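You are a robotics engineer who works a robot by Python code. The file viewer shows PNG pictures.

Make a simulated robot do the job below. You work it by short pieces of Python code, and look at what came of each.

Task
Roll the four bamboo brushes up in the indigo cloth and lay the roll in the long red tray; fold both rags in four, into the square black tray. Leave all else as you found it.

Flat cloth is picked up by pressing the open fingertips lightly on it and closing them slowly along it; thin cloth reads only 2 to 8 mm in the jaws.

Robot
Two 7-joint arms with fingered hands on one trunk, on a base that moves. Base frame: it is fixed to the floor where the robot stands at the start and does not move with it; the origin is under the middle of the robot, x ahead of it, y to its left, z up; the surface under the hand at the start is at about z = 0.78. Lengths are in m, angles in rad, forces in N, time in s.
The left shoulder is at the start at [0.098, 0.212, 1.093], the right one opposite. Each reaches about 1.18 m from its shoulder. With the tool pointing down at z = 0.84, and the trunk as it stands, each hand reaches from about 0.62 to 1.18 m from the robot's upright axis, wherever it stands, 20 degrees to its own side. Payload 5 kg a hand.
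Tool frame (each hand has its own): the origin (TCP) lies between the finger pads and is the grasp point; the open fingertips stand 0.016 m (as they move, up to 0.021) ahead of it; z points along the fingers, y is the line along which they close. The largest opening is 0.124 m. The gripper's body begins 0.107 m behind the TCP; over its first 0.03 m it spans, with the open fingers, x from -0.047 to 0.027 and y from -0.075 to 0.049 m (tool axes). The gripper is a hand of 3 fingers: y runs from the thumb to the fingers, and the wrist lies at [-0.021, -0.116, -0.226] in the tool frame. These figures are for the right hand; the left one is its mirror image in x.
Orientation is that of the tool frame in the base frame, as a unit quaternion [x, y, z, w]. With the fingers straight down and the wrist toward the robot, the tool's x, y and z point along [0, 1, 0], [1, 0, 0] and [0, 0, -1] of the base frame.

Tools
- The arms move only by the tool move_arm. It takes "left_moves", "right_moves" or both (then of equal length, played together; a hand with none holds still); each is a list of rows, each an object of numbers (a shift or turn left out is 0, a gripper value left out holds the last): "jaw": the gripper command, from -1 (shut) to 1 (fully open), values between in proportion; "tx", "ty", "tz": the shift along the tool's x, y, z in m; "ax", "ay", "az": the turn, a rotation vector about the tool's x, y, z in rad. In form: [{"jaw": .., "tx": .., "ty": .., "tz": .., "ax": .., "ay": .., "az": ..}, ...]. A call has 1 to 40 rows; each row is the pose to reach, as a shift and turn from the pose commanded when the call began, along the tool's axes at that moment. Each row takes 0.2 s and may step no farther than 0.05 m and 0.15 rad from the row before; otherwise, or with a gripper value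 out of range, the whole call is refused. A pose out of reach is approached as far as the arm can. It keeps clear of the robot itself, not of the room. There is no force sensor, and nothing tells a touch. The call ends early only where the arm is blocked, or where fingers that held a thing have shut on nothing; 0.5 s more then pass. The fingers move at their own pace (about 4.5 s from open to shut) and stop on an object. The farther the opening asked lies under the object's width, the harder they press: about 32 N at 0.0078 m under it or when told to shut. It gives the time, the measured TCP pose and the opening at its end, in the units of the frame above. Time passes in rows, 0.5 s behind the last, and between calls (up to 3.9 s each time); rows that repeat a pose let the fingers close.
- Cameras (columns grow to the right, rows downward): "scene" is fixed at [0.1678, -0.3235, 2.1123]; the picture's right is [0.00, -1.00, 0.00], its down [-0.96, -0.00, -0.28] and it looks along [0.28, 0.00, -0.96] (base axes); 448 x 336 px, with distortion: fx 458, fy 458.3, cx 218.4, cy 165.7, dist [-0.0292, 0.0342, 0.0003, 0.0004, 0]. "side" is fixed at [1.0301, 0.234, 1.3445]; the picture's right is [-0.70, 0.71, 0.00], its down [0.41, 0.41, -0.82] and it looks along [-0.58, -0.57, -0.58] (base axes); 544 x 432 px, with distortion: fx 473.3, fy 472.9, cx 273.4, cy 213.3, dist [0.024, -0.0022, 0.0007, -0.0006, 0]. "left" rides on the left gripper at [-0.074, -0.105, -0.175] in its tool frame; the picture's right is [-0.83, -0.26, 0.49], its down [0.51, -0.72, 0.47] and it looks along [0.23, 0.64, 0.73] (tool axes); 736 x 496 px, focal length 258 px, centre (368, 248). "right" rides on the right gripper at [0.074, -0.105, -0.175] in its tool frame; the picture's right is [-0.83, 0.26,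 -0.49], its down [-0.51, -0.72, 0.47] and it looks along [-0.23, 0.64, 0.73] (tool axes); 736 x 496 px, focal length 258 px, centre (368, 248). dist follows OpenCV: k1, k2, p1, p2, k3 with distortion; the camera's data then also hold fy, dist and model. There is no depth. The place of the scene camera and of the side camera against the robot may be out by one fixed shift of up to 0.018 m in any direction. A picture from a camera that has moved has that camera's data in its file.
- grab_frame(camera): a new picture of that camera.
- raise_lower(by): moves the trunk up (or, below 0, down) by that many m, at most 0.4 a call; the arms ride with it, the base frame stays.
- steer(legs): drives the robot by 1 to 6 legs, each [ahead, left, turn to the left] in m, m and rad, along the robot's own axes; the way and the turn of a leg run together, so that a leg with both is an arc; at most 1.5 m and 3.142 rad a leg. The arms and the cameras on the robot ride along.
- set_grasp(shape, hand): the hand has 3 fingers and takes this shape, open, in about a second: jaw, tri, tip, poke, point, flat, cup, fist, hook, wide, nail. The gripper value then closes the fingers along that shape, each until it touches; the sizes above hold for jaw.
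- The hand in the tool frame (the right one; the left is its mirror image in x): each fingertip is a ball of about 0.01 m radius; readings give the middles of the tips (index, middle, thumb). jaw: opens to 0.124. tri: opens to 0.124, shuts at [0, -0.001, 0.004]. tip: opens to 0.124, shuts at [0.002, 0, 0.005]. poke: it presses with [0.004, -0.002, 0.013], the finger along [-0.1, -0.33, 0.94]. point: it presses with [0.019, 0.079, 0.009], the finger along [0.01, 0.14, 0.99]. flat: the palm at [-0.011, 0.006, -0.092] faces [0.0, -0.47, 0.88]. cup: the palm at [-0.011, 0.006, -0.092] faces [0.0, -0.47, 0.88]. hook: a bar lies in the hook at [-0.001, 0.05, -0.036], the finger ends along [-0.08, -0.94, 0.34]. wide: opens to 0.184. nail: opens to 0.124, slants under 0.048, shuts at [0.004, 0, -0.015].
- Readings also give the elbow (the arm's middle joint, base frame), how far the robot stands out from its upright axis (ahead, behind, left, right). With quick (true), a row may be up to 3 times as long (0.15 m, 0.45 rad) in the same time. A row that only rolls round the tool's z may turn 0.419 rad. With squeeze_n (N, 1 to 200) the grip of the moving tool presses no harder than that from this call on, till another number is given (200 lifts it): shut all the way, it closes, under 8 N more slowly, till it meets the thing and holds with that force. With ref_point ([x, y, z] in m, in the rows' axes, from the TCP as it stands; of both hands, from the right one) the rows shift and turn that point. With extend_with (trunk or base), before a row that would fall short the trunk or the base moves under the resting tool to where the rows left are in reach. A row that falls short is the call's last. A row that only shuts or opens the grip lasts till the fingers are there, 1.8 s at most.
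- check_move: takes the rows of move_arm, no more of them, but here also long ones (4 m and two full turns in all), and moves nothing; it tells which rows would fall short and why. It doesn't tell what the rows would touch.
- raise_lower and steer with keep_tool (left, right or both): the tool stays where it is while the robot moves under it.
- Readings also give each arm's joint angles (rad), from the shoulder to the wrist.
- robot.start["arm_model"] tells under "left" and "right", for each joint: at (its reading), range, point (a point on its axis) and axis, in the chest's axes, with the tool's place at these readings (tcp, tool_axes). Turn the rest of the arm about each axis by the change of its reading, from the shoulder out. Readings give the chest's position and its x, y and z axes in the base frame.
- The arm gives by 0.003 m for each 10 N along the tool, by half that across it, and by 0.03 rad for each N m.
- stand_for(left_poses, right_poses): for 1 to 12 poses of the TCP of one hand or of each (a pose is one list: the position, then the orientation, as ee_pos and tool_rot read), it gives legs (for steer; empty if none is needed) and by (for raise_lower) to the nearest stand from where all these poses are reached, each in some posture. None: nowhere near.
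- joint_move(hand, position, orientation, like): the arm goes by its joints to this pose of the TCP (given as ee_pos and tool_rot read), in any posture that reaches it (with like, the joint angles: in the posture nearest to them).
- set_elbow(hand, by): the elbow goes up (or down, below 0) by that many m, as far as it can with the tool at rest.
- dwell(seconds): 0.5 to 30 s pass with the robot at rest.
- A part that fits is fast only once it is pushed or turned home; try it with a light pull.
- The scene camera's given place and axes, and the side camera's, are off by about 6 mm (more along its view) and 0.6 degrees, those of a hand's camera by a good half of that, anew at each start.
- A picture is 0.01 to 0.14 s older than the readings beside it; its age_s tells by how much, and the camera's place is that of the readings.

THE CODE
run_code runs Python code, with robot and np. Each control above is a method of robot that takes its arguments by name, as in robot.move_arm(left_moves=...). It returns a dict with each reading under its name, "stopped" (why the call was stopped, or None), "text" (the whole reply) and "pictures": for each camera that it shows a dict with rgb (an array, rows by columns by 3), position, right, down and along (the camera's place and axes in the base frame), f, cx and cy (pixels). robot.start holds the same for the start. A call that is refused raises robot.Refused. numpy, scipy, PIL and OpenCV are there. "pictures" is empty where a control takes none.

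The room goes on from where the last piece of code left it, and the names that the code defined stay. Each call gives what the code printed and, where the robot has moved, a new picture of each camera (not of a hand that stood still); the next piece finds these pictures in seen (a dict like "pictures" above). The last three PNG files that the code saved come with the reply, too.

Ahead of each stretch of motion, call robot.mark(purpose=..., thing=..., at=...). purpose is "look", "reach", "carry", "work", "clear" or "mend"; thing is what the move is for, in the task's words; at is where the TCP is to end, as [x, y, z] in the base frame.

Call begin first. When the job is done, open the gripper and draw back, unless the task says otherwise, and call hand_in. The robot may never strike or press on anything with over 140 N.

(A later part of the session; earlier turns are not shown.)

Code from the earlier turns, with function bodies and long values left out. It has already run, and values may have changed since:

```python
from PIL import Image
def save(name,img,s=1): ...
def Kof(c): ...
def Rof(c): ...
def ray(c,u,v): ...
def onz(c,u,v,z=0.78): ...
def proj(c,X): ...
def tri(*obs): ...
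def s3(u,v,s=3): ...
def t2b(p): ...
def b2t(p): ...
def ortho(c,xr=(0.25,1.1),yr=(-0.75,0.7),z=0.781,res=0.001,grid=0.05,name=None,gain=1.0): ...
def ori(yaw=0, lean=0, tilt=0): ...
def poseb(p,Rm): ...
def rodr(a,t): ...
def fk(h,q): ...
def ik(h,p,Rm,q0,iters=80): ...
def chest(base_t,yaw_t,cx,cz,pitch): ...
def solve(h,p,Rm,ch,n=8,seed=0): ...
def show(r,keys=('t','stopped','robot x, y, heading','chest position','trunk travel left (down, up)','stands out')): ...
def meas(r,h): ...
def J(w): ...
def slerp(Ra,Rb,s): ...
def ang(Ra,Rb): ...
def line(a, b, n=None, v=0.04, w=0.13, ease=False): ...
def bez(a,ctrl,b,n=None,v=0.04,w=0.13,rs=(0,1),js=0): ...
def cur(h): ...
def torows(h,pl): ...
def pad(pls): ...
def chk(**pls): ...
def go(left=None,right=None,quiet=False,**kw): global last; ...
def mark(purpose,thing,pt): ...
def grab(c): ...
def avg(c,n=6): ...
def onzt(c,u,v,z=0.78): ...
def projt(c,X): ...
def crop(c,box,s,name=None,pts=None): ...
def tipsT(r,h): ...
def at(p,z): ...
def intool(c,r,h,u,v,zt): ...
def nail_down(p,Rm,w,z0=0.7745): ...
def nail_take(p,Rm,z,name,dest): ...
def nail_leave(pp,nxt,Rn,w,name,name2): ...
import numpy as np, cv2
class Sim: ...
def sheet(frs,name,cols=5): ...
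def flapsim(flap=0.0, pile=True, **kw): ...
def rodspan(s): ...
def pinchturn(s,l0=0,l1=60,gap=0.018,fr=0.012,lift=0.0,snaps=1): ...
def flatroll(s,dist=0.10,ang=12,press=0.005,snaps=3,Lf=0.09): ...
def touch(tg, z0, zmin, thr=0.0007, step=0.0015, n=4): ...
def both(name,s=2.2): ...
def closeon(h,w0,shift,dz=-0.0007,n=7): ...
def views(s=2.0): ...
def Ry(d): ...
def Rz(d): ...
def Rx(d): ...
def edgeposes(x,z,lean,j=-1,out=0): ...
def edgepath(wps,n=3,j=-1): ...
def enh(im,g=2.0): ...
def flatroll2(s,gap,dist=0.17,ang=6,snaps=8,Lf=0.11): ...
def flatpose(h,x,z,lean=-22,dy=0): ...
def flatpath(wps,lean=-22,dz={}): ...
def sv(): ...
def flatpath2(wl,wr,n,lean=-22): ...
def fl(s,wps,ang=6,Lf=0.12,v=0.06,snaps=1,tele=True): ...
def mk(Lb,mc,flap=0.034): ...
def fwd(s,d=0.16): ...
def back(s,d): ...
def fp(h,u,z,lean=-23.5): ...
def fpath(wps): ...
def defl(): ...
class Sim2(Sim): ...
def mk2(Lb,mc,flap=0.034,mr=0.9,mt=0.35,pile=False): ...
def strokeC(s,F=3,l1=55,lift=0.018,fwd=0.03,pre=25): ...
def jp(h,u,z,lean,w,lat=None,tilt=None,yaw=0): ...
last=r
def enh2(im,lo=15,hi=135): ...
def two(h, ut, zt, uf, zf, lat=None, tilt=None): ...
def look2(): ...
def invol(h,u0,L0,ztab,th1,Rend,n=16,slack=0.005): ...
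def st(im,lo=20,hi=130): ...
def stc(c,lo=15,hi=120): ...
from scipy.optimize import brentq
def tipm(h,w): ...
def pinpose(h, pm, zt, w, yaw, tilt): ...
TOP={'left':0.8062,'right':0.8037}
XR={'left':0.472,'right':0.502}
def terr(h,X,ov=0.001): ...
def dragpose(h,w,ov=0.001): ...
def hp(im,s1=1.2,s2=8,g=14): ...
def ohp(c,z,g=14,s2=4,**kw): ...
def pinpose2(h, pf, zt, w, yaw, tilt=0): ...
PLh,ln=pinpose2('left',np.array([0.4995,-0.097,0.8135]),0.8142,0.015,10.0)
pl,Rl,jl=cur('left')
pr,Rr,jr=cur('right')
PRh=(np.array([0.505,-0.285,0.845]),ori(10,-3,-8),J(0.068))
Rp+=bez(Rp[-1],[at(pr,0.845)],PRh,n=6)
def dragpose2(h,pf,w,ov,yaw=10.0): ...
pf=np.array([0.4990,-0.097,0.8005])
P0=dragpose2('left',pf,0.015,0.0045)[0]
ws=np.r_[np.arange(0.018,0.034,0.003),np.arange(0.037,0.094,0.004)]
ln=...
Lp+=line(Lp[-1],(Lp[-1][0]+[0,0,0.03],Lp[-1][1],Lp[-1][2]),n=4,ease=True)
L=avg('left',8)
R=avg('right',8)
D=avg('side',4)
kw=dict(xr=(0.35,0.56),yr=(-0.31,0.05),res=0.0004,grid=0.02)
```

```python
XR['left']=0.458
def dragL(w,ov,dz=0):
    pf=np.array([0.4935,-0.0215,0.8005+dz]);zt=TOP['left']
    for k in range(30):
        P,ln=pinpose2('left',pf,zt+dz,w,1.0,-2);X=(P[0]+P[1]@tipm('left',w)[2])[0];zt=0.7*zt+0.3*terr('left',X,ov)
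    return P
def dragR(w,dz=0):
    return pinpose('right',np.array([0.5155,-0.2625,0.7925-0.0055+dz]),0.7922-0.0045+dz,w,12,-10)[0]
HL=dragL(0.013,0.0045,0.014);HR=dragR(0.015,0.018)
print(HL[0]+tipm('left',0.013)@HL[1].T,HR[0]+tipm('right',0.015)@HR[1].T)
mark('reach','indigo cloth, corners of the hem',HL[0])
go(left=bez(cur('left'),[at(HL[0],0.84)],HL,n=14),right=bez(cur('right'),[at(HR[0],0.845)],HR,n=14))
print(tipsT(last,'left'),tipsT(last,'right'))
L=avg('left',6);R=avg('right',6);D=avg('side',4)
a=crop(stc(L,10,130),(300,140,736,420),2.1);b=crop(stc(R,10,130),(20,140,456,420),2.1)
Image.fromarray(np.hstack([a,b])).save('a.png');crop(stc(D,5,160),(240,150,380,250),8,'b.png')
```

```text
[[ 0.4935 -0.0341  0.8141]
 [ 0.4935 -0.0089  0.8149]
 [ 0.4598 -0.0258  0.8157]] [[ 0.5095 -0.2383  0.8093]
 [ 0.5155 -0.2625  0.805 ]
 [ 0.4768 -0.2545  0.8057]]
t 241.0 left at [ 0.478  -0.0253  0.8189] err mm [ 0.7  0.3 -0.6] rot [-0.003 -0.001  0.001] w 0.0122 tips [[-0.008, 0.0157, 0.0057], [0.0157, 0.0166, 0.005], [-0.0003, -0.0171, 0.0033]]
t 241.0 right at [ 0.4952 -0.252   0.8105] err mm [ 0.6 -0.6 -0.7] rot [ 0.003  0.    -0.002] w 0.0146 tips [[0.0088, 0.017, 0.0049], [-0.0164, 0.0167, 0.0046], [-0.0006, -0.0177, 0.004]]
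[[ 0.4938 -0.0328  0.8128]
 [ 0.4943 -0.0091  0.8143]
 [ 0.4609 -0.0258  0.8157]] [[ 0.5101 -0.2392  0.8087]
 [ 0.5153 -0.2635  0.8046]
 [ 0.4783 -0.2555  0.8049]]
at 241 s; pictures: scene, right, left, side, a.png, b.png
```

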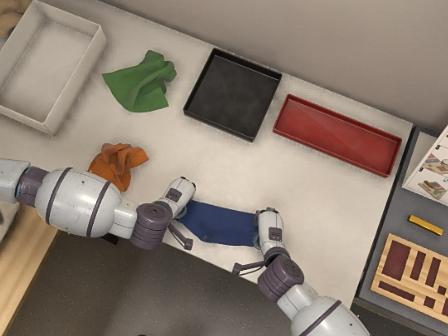

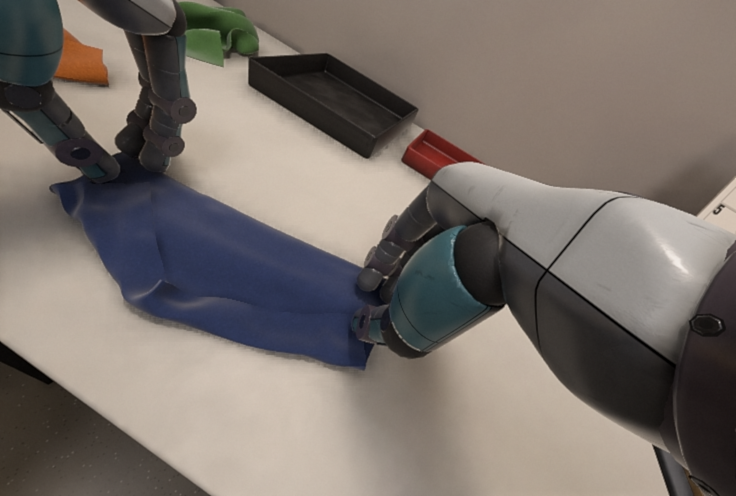

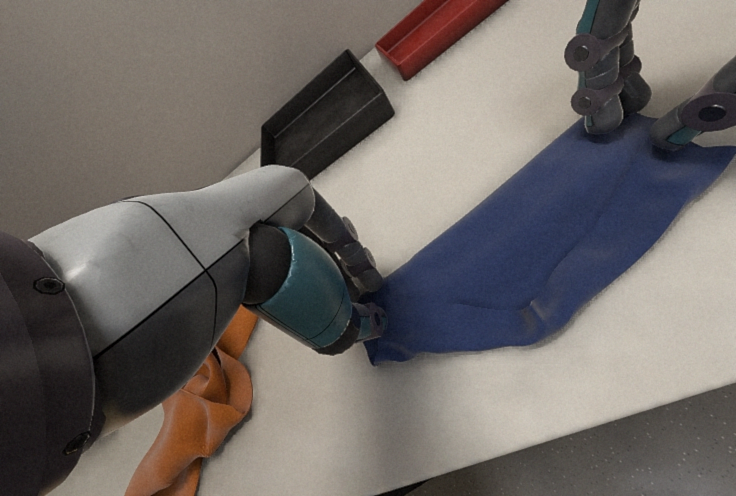

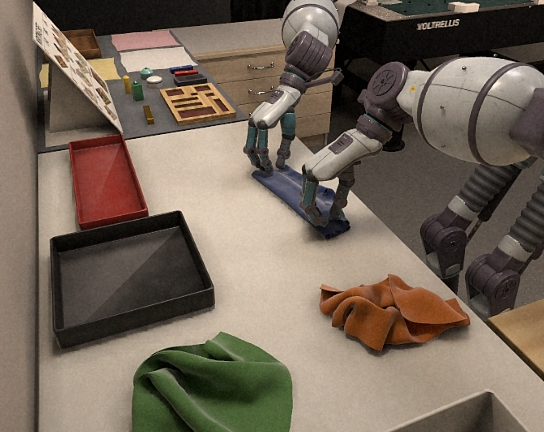

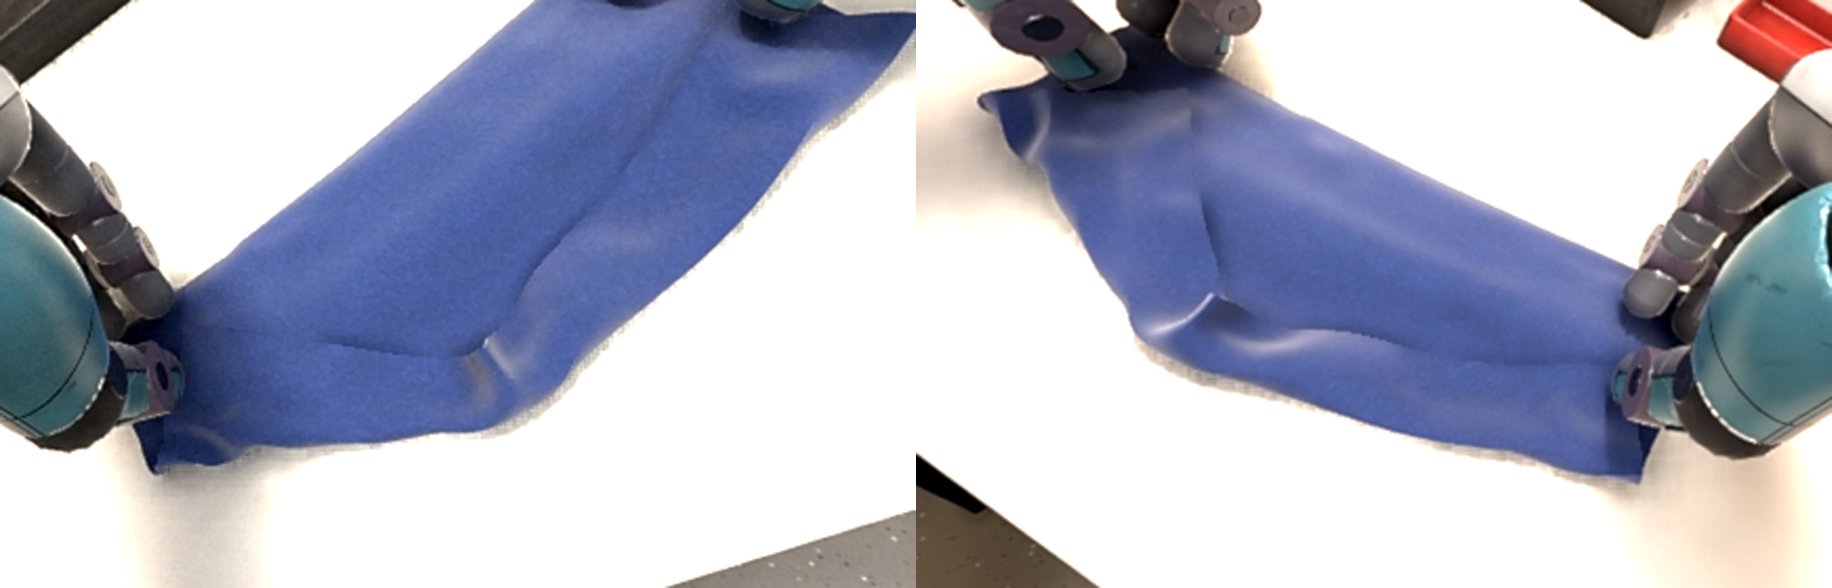

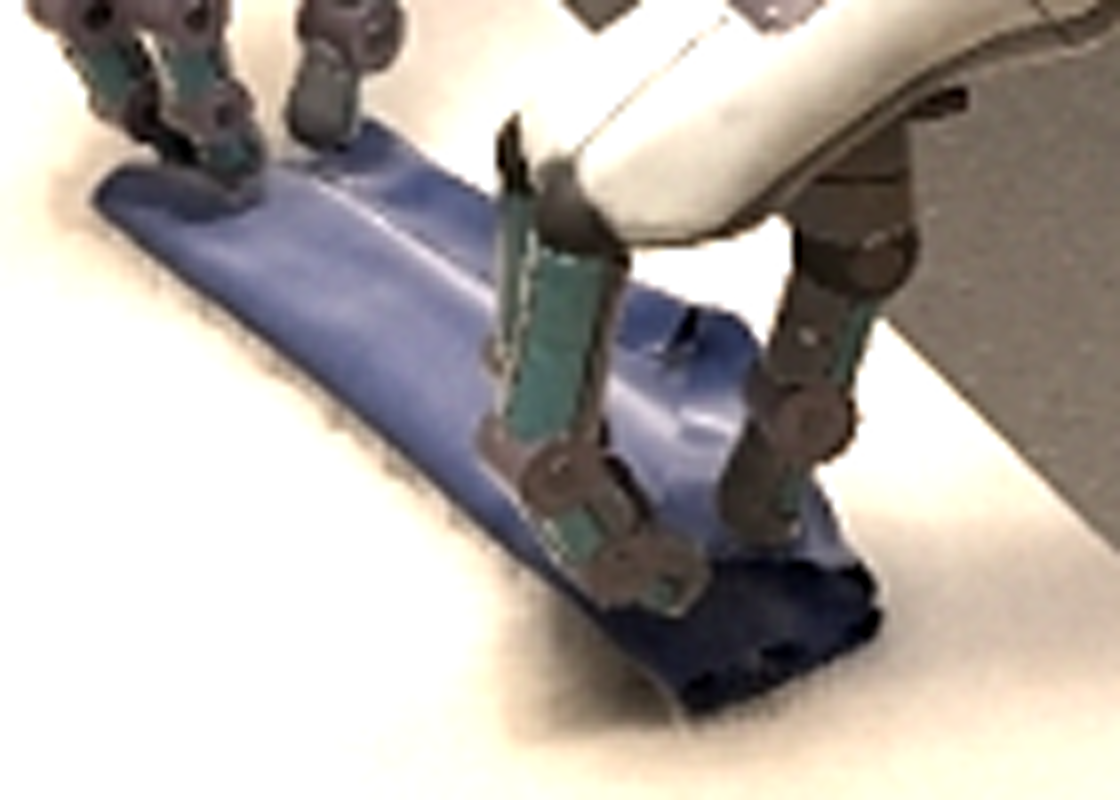

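```python
mark('work','indigo cloth, slide the hem out',dragL(0.013,0.0045)[0])
go(left=line(cur('left'),dragL(0.013,0.0045),n=5,ease=True),right=line(cur('right'),dragR(0.015),n=5,ease=True))
print(tipsT(last,'left'),tipsT(last,'right'))
L=avg('left',3);R=avg('right',3);D=avg('side',3)
a=crop(stc(L,10,130),(500,70,736,260),3.5);b=crop(stc(R,10,130),(20,90,256,280),3.5)
Image.fromarray(np.hstack([a,b])).save('a.png');crop(stc(D,5,160),(240,150,380,250),8,'b.png')
```

```text
t 242.5 left at [ 0.477  -0.0252  0.8071] err mm [-0.4  0.4  1.6] rot [-0.003 -0.001  0.001] w 0.0121 tips [[-0.008, 0.0157, 0.0057], [0.0157, 0.0166, 0.005], [0.0007, -0.0173, 0.0022]]
t 242.5 right at [ 0.4952 -0.2524  0.7976] err mm [ 0.6 -0.9  4.4] rot [ 0.006 -0.006 -0.004] w 0.0153 tips [[0.0088, 0.017, 0.0049], [-0.0164, 0.0167, 0.0046], [-0.0006, -0.0178, 0.0035]]
[[ 0.4928 -0.0327  0.801 ]
 [ 0.4933 -0.009   0.8025]
 [ 0.4597 -0.0247  0.8051]] [[ 0.5101 -0.2395  0.796 ]
 [ 0.5153 -0.2638  0.7917]
 [ 0.4782 -0.2559  0.7924]]
at 244 s; pictures: scene, right, left, side, a.png, b.png
```

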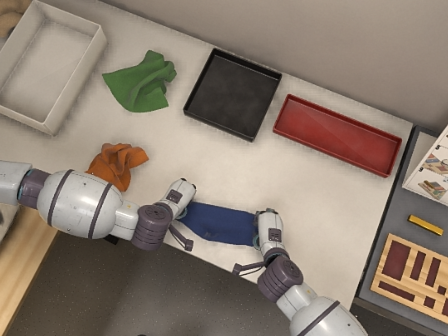

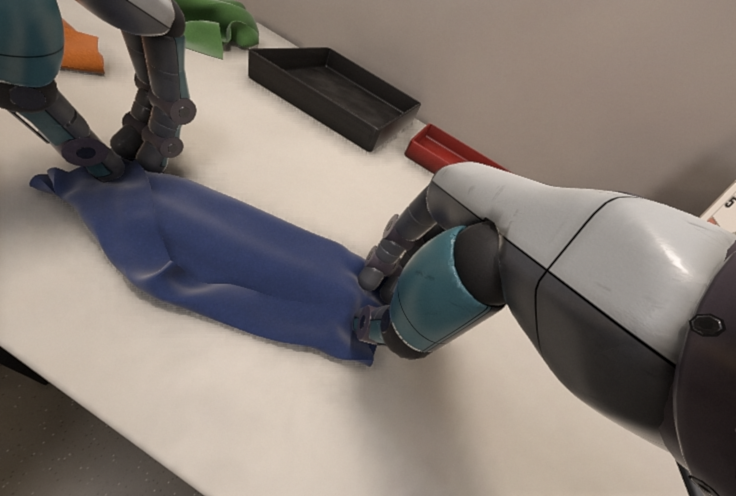

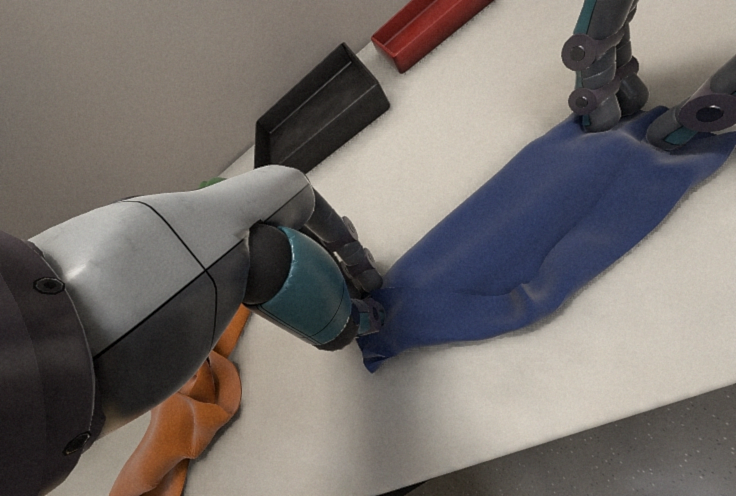

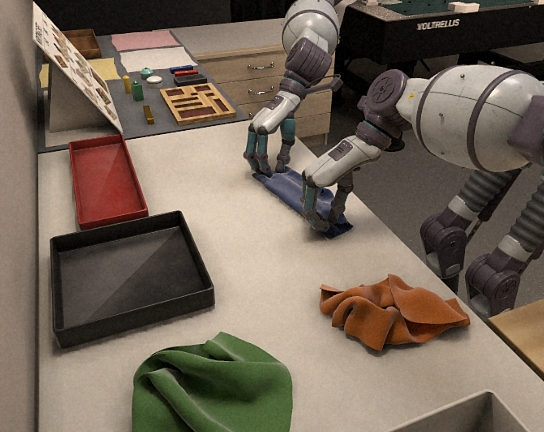

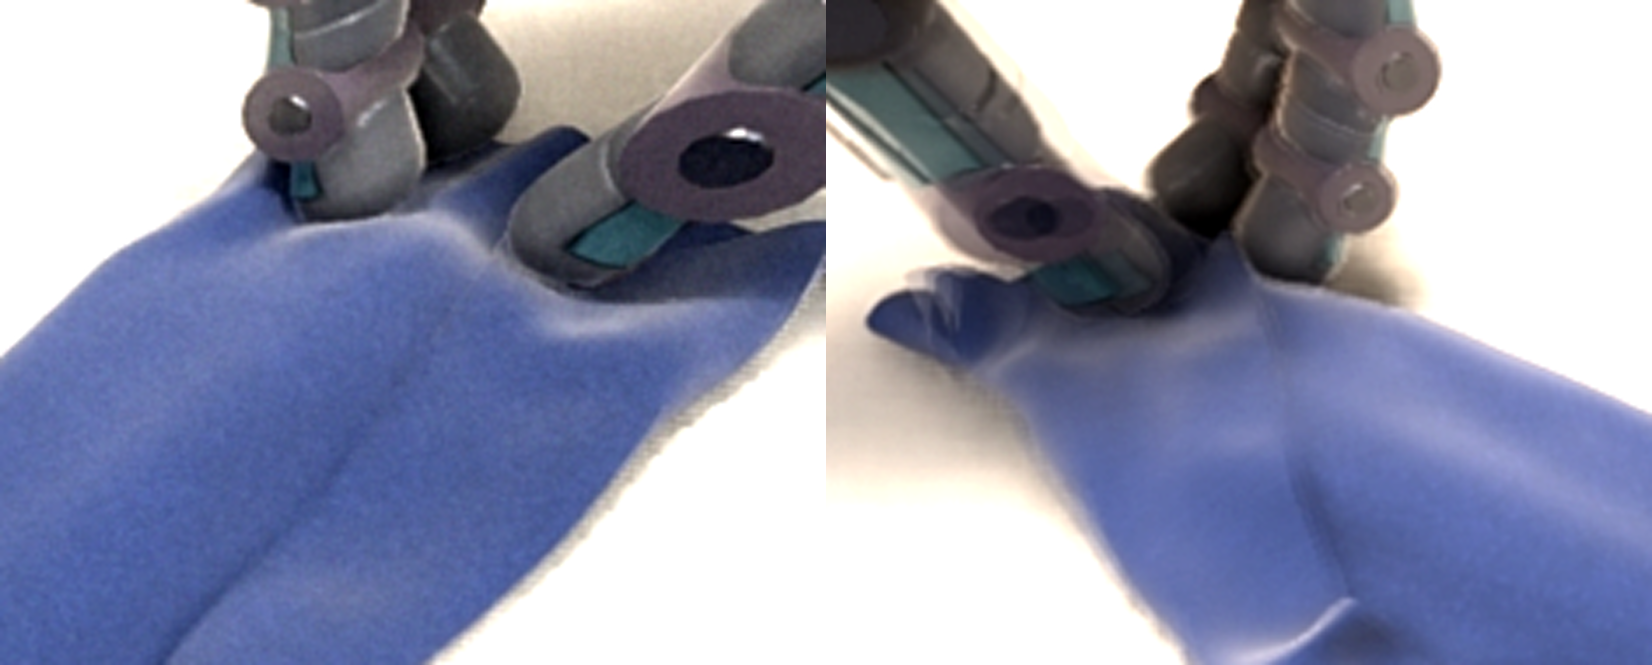

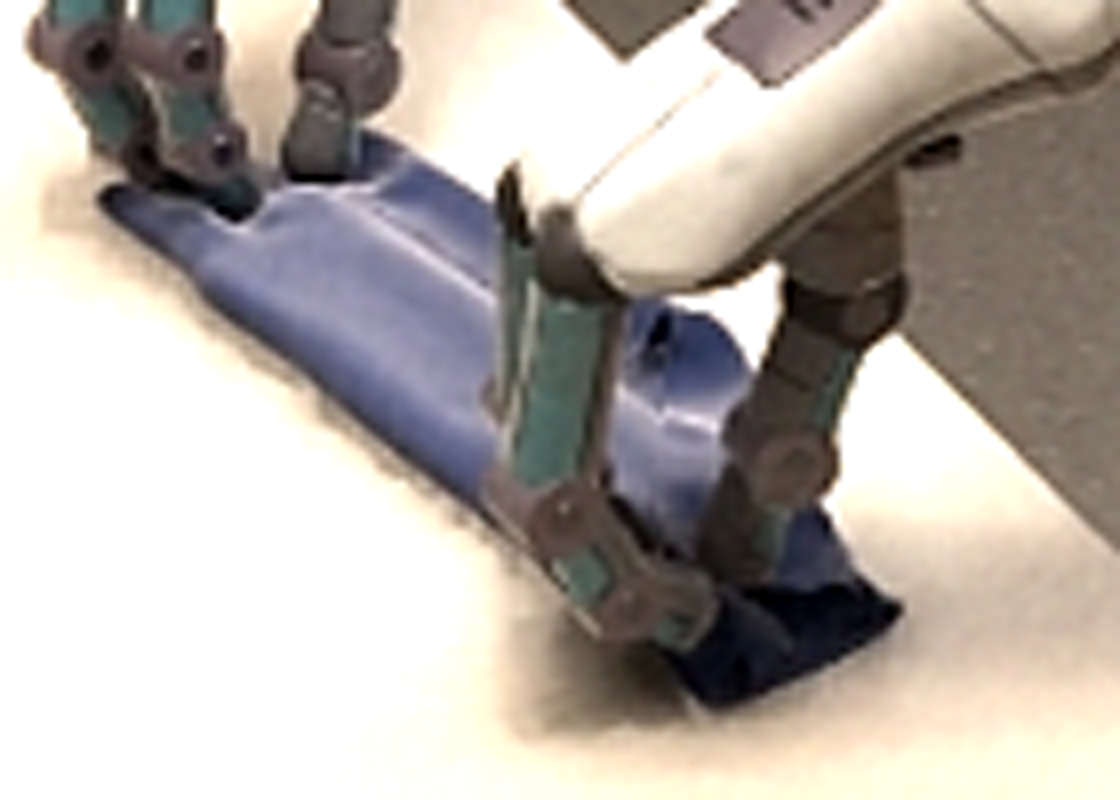

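```python
L=avg('left',8);R=avg('right',8);D=avg('side',8);S=avg('scene',4)
kw=dict(xr=(0.38,0.56),yr=(-0.31,0.05),res=0.0004,grid=0.02)
Image.fromarray(np.vstack([np.hstack([ortho(stc(L),z=0.79,**kw),ortho(stc(R),z=0.787,**kw)]),np.hstack([ortho(stc(S),z=0.787,**kw),ortho(stc(D),z=0.787,**kw)])])).save('o1.png')
a=crop(stc(R,5,110),(20,110,220,250),5);b=crop(stc(D,0,110),(290,190,360,245),700/55)
Image.fromarray(np.hstack([a,b[:700]])).save('a.png')
r=robot.check_move(left_moves=[{}],right_moves=[{}]);
for h in('left','right'):print(np.array([b2t(np.array(p)) for p in r[h+' fingertips at the last pose, as now bent (base frame)']]))
```

```text
[[ 0.4931 -0.034   0.8   ]
 [ 0.4899 -0.0092  0.801 ]
 [ 0.4635 -0.0262  0.802 ]]
[[ 0.51   -0.2394  0.791 ]
 [ 0.5165 -0.2617  0.787 ]
 [ 0.4774 -0.2548  0.787 ]]
at 246 s; pictures: scene, side, o1.png, a.png
```

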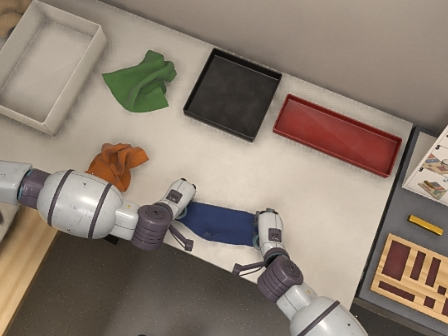

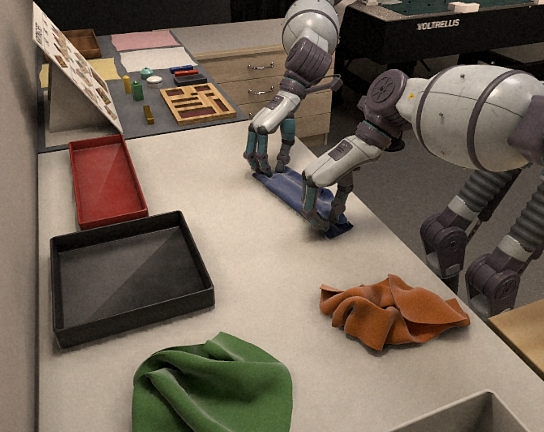

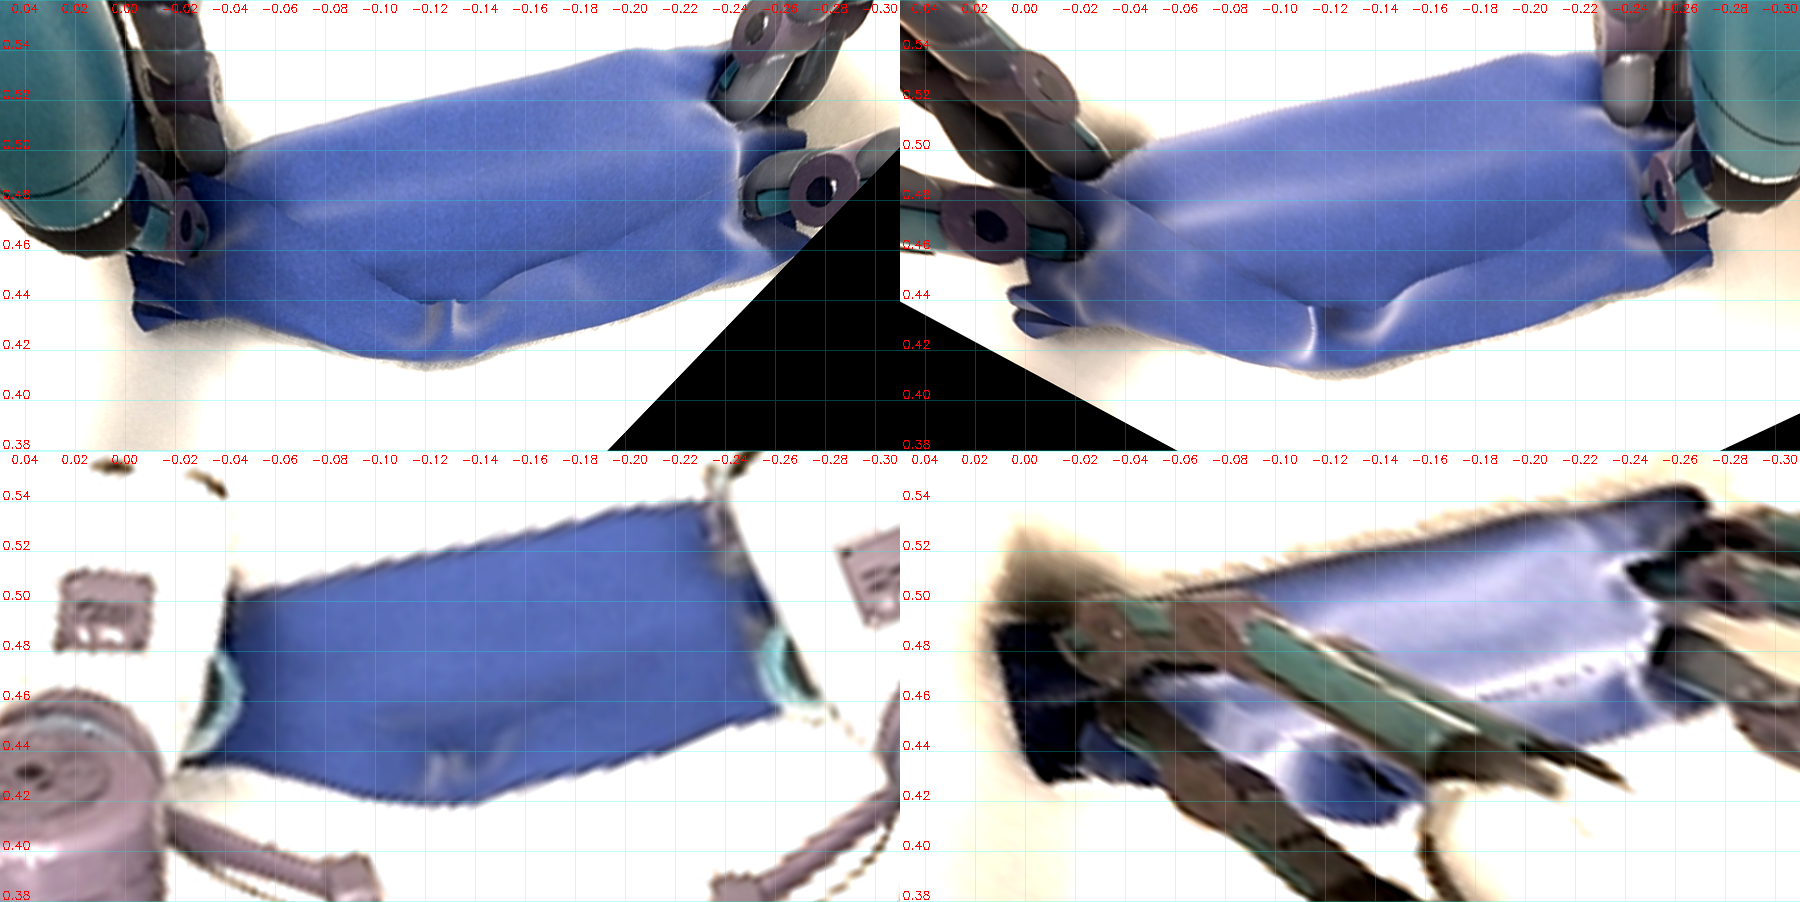

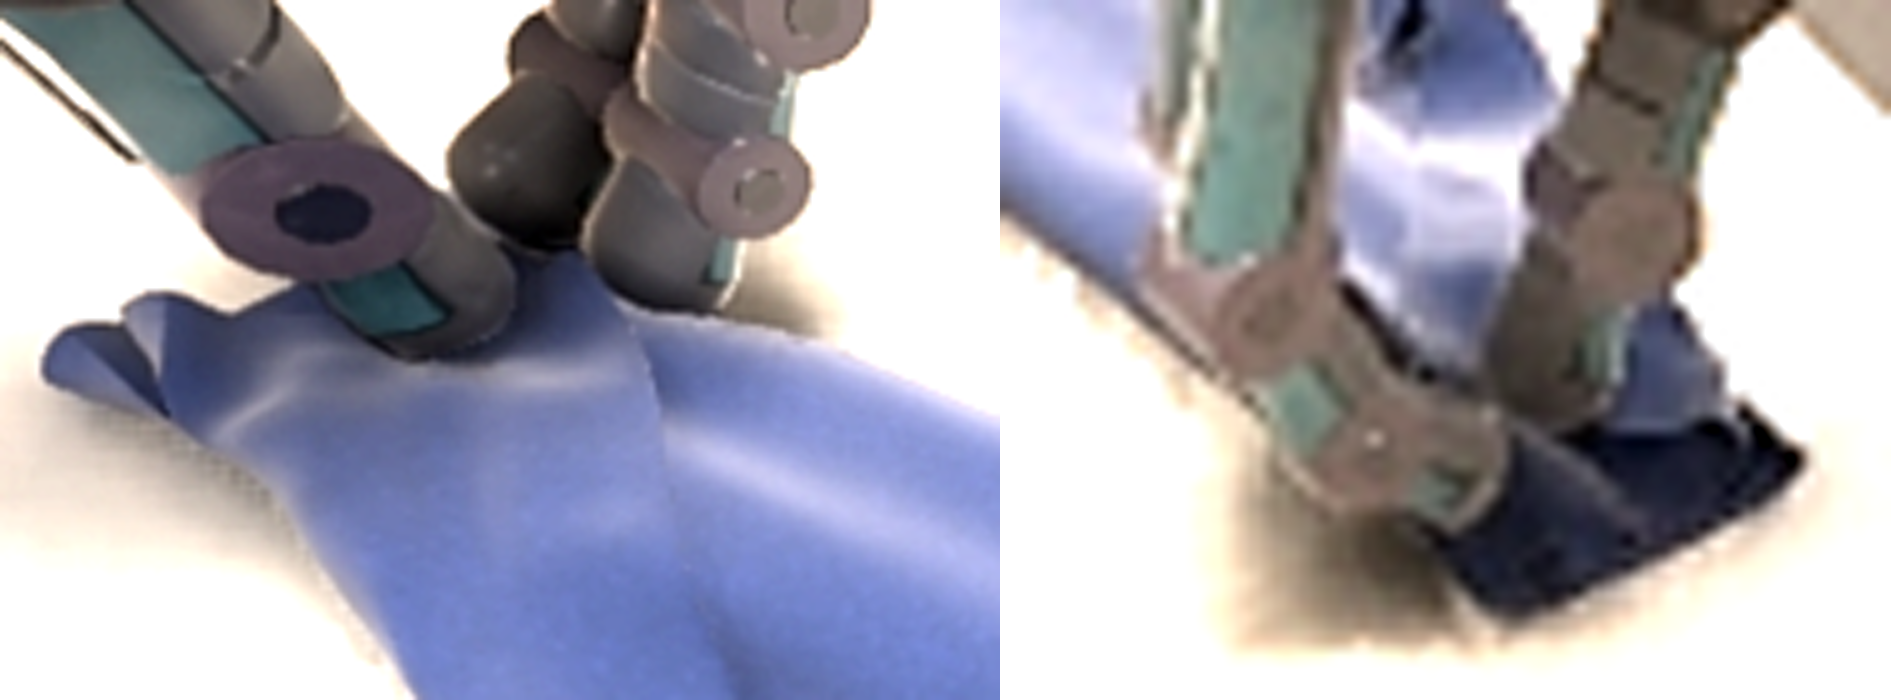

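```python
from scipy.optimize import least_squares
def twotip(h,k,pk,pt,tilt):
    # finger k (0 index,1 middle) centre at pk, thumb centre at pt
    def f(x):
        t=tipm(h,x[0]);return pk+ori(x[1],x[2],tilt)@(t[2]-t[k])-pt
    d=pk-pt;s=least_squares(f,[np.linalg.norm(d)-0.02,np.degrees(np.arctan2(d[1],d[0])),0],x_scale=[0.01,10,10])
    w,yw,ln=s.x;Rm=ori(yw,ln,tilt);return (pk-Rm@tipm(h,w)[k],Rm,J(w)),s.x
pi_=np.array([0.486,-0.064,0.8005]);pt0=np.array([0.4615,-0.028,0.8015])
P0,x=twotip('left',0,pi_,pt0,-3);print(x,P0[0]+tipm('left',x[0])@P0[1].T)
pl,Rl,jl=cur('left')
H=(P0[0]+[0,0,0.016],P0[1],P0[2])
Lp=[(at(pl,0.815),Rl,jl)];Lp+=bez(Lp[-1],[at(pl,0.828),at(H[0],0.828)],H,n=8);Lp+=line(H,P0,n=5,ease=True)
r=robot.check_move(left_moves=torows('left',Lp));print(r['text'][:300])
if r['text'].startswith('every'):
    mark('mend','indigo cloth, pin the bundle anew',P0[0])
    go(left=Lp);print(tipsT(last,'left'))
    R=avg('right',3);D=avg('side',3)
    a=crop(stc(R,5,110),(20,110,220,250),5);b=crop(stc(D,0,110),(290,190,360,245),700/55)
    Image.fromarray(np.hstack([a,b[:700]])).save('a.png')
```

```text
[  0.0221 -43.9262  -0.7168] [[ 0.486  -0.064   0.8005]
 [ 0.5039 -0.0461  0.8018]
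 [ 0.4615 -0.028   0.8015]]
every row is in reach
left fingertips at the last pose, as now bent (base frame): [[0.418, -0.249, 0.8], [0.44, -0.236, 0.801], [0.415, -0.218, 0.802]]
t 249.1 left at [ 0.4785 -0.044   0.8104] err mm [ 1.3 -0.5  4.7] rot [-0.007 -0.01   0.001] w 0.0222 tips [[-0.0088, 0.0194, 0.005], [0.016, 0.02, 0.0054], [-0.0003, -0.0201, 0.003]]
[[ 0.4867 -0.0636  0.8054]
 [ 0.5042 -0.0462  0.8064]
 [ 0.4639 -0.0302  0.8069]]
at 250 s; pictures: scene, right, left, side, a.png
```

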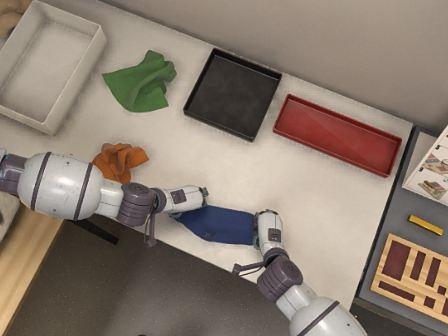

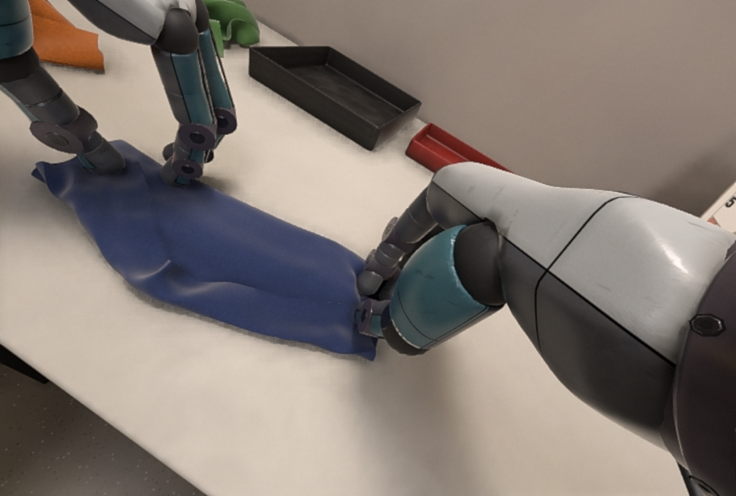

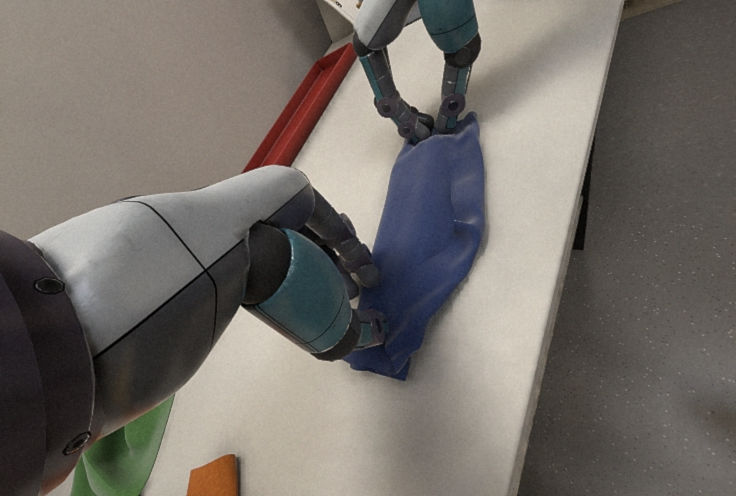

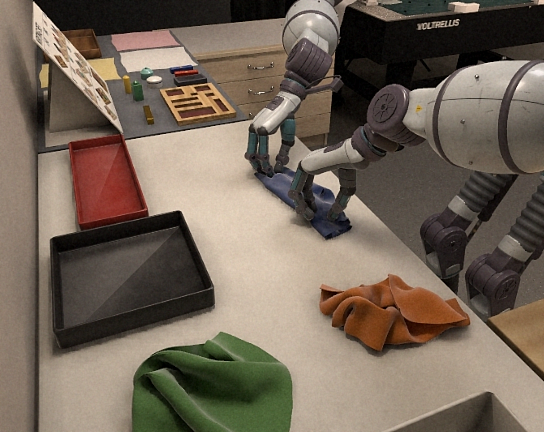

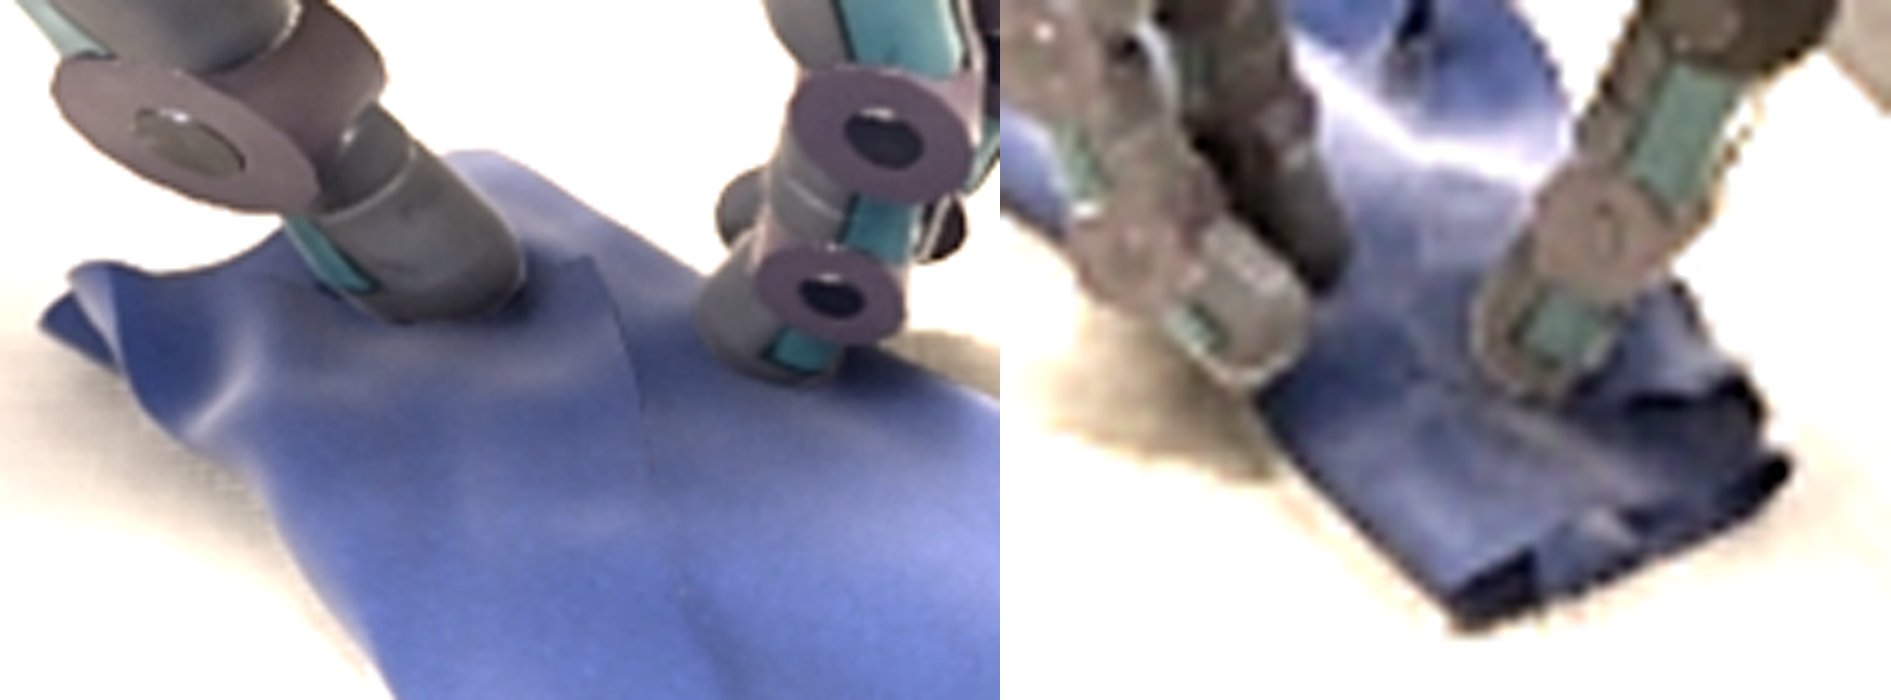

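```python
XR['left']=0.452
way=np.array([[0.4615,-0.028],[0.447,-0.019],[0.43,-0.013],[0.415,-0.012],[0.398,-0.014]])
sl=np.r_[0,np.cumsum(np.linalg.norm(np.diff(way,axis=0),axis=1))]
n=21;Lp=[]
for s in np.linspace(0,sl[-1],n+1)[1:]:
    xy=[np.interp(s,sl,way[:,k]) for k in range(2)]
    P,x=twotip('left',0,pi_,np.array([xy[0],xy[1],terr('left',xy[0],0.0043)]),-3);Lp.append(P);print(x.round(3),end='')
Rp=[dragR(w) for w in np.linspace(0.015,0.090,n+1)[1:]]
for P in (Lp,Rp): P+=line(P[-1],(P[-1][0]+[0,0,0.032],P[-1][1],P[-1][2]),n=4,ease=True)
mark('work','indigo cloth, slide the hem out',Lp[-1][0])
go(left=Lp,right=Rp)
L=avg('left',8);R=avg('right',8);D=avg('side',4)
kw=dict(xr=(0.35,0.56),yr=(-0.31,0.05),res=0.0004,grid=0.02)
Image.fromarray(np.vstack([np.hstack([ohp(L,0.79,**kw),ohp(R,0.787,**kw)]),np.hstack([ortho(stc(L),z=0.79,**kw),ortho(stc(R),z=0.787,**kw)])])).save('o1.png')
crop(stc(D,5,160),(240,150,380,250),8,'b.png')
```

```text
[  0.025 -43.086  -0.19 ][  0.028 -42.352  -0.203][  0.031 -41.706  -0.217][  0.034 -41.133  -0.288][  0.037 -40.622  -0.718][  0.04  -39.741  -1.61 ][  0.043 -38.743  -3.037][  0.046 -37.834  -5.128][  0.049 -37.003  -8.457][  0.053 -36.24   -9.145][  0.055 -35.514  -8.823][  0.058 -34.279  -8.565][  0.061 -33.125  -8.319][  0.063 -32.047  -8.087][  0.066 -31.038  -7.866][  0.068 -29.979  -7.667][  0.071 -28.774  -7.493][  0.073 -27.634  -7.325][  0.076 -26.555  -7.164][  0.078 -25.533  -7.01 ][  0.081 -24.565  -6.862]t 256.3 left at [ 0.4448 -0.035   0.832 ] err mm [0.9 0.2 0. ] rot [-0.004  0.    -0.003] w 0.0781 tips [[-0.0082, 0.0502, 0.004], [0.0158, 0.05, 0.0047], [0.0002, -0.0503, 0.0032]]
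t 256.3 right at [ 0.4595 -0.2597  0.825 ] err mm [ 1.2 -0.6  0.3] rot [ 0.001 -0.002  0.004] w 0.0884 tips [[0.0091, 0.0544, 0.005], [-0.0147, 0.0545, 0.005], [-0.0003, -0.0565, 0.0037]]
at 256 s; pictures: scene, right, left, side, o1.png, b.png
```

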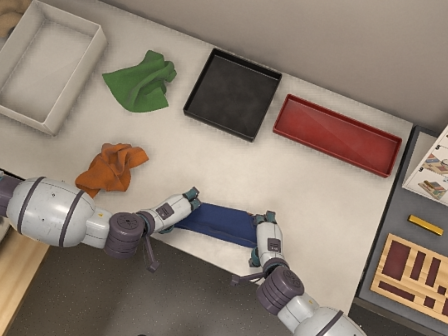

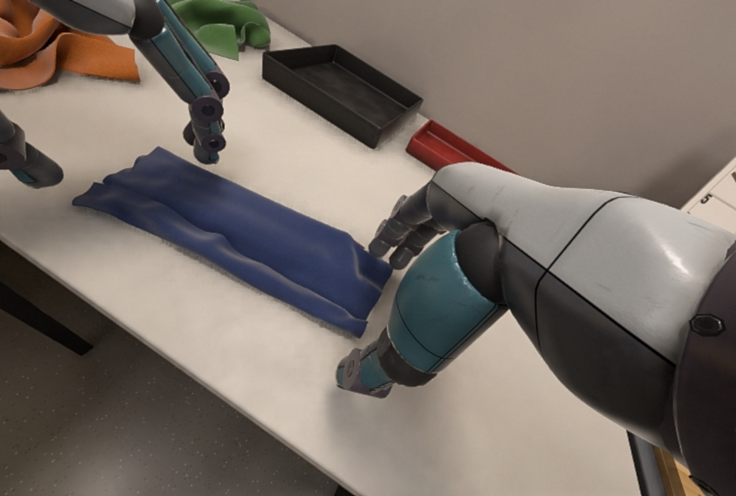

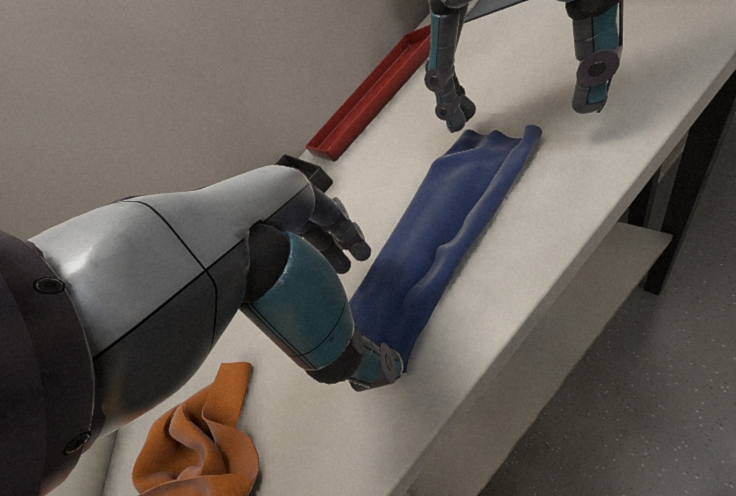

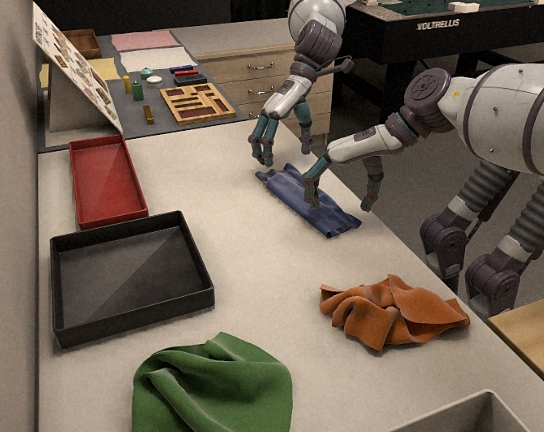

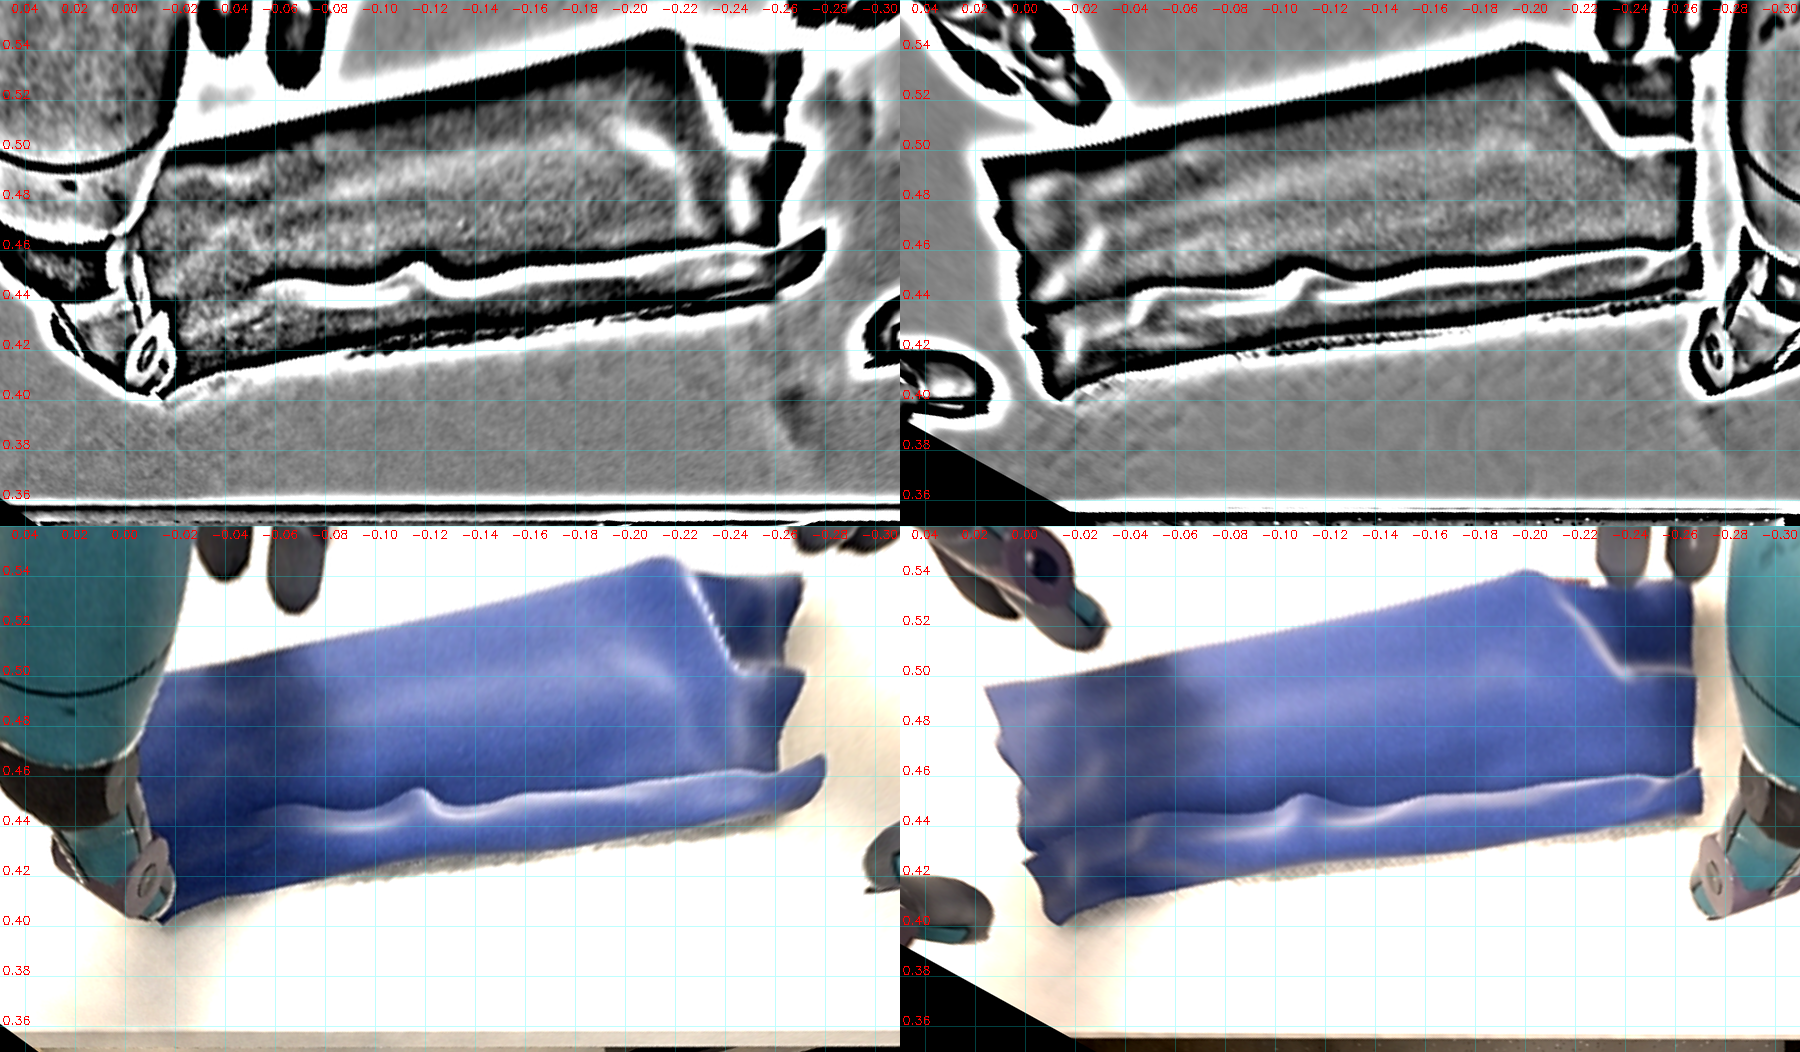

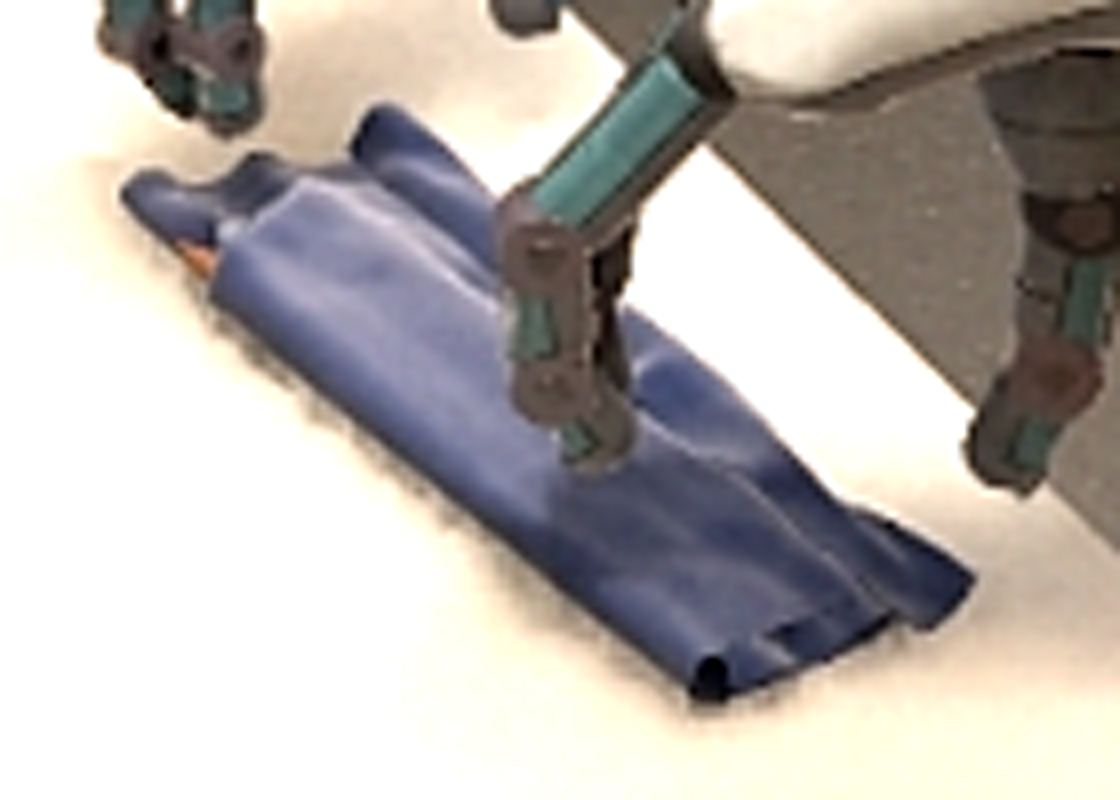

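```python
D=avg('side',14);S=avg('scene',10)
a=crop(stc(D,0,170),(248,155,304,200),16);b=crop(stc(R,5,130),(320,205,410,277),10)
Image.fromarray(np.hstack([a,b])).save('a.png')
c=crop(stc(L,5,130),(410,110,550,210),7);d=crop(stc(S,0,200),(225,195,285,255),700/60)
Image.fromarray(np.hstack([c,d[:700]])).save('b.png')
```

```text
at 256 s; pictures: a.png, b.png
```

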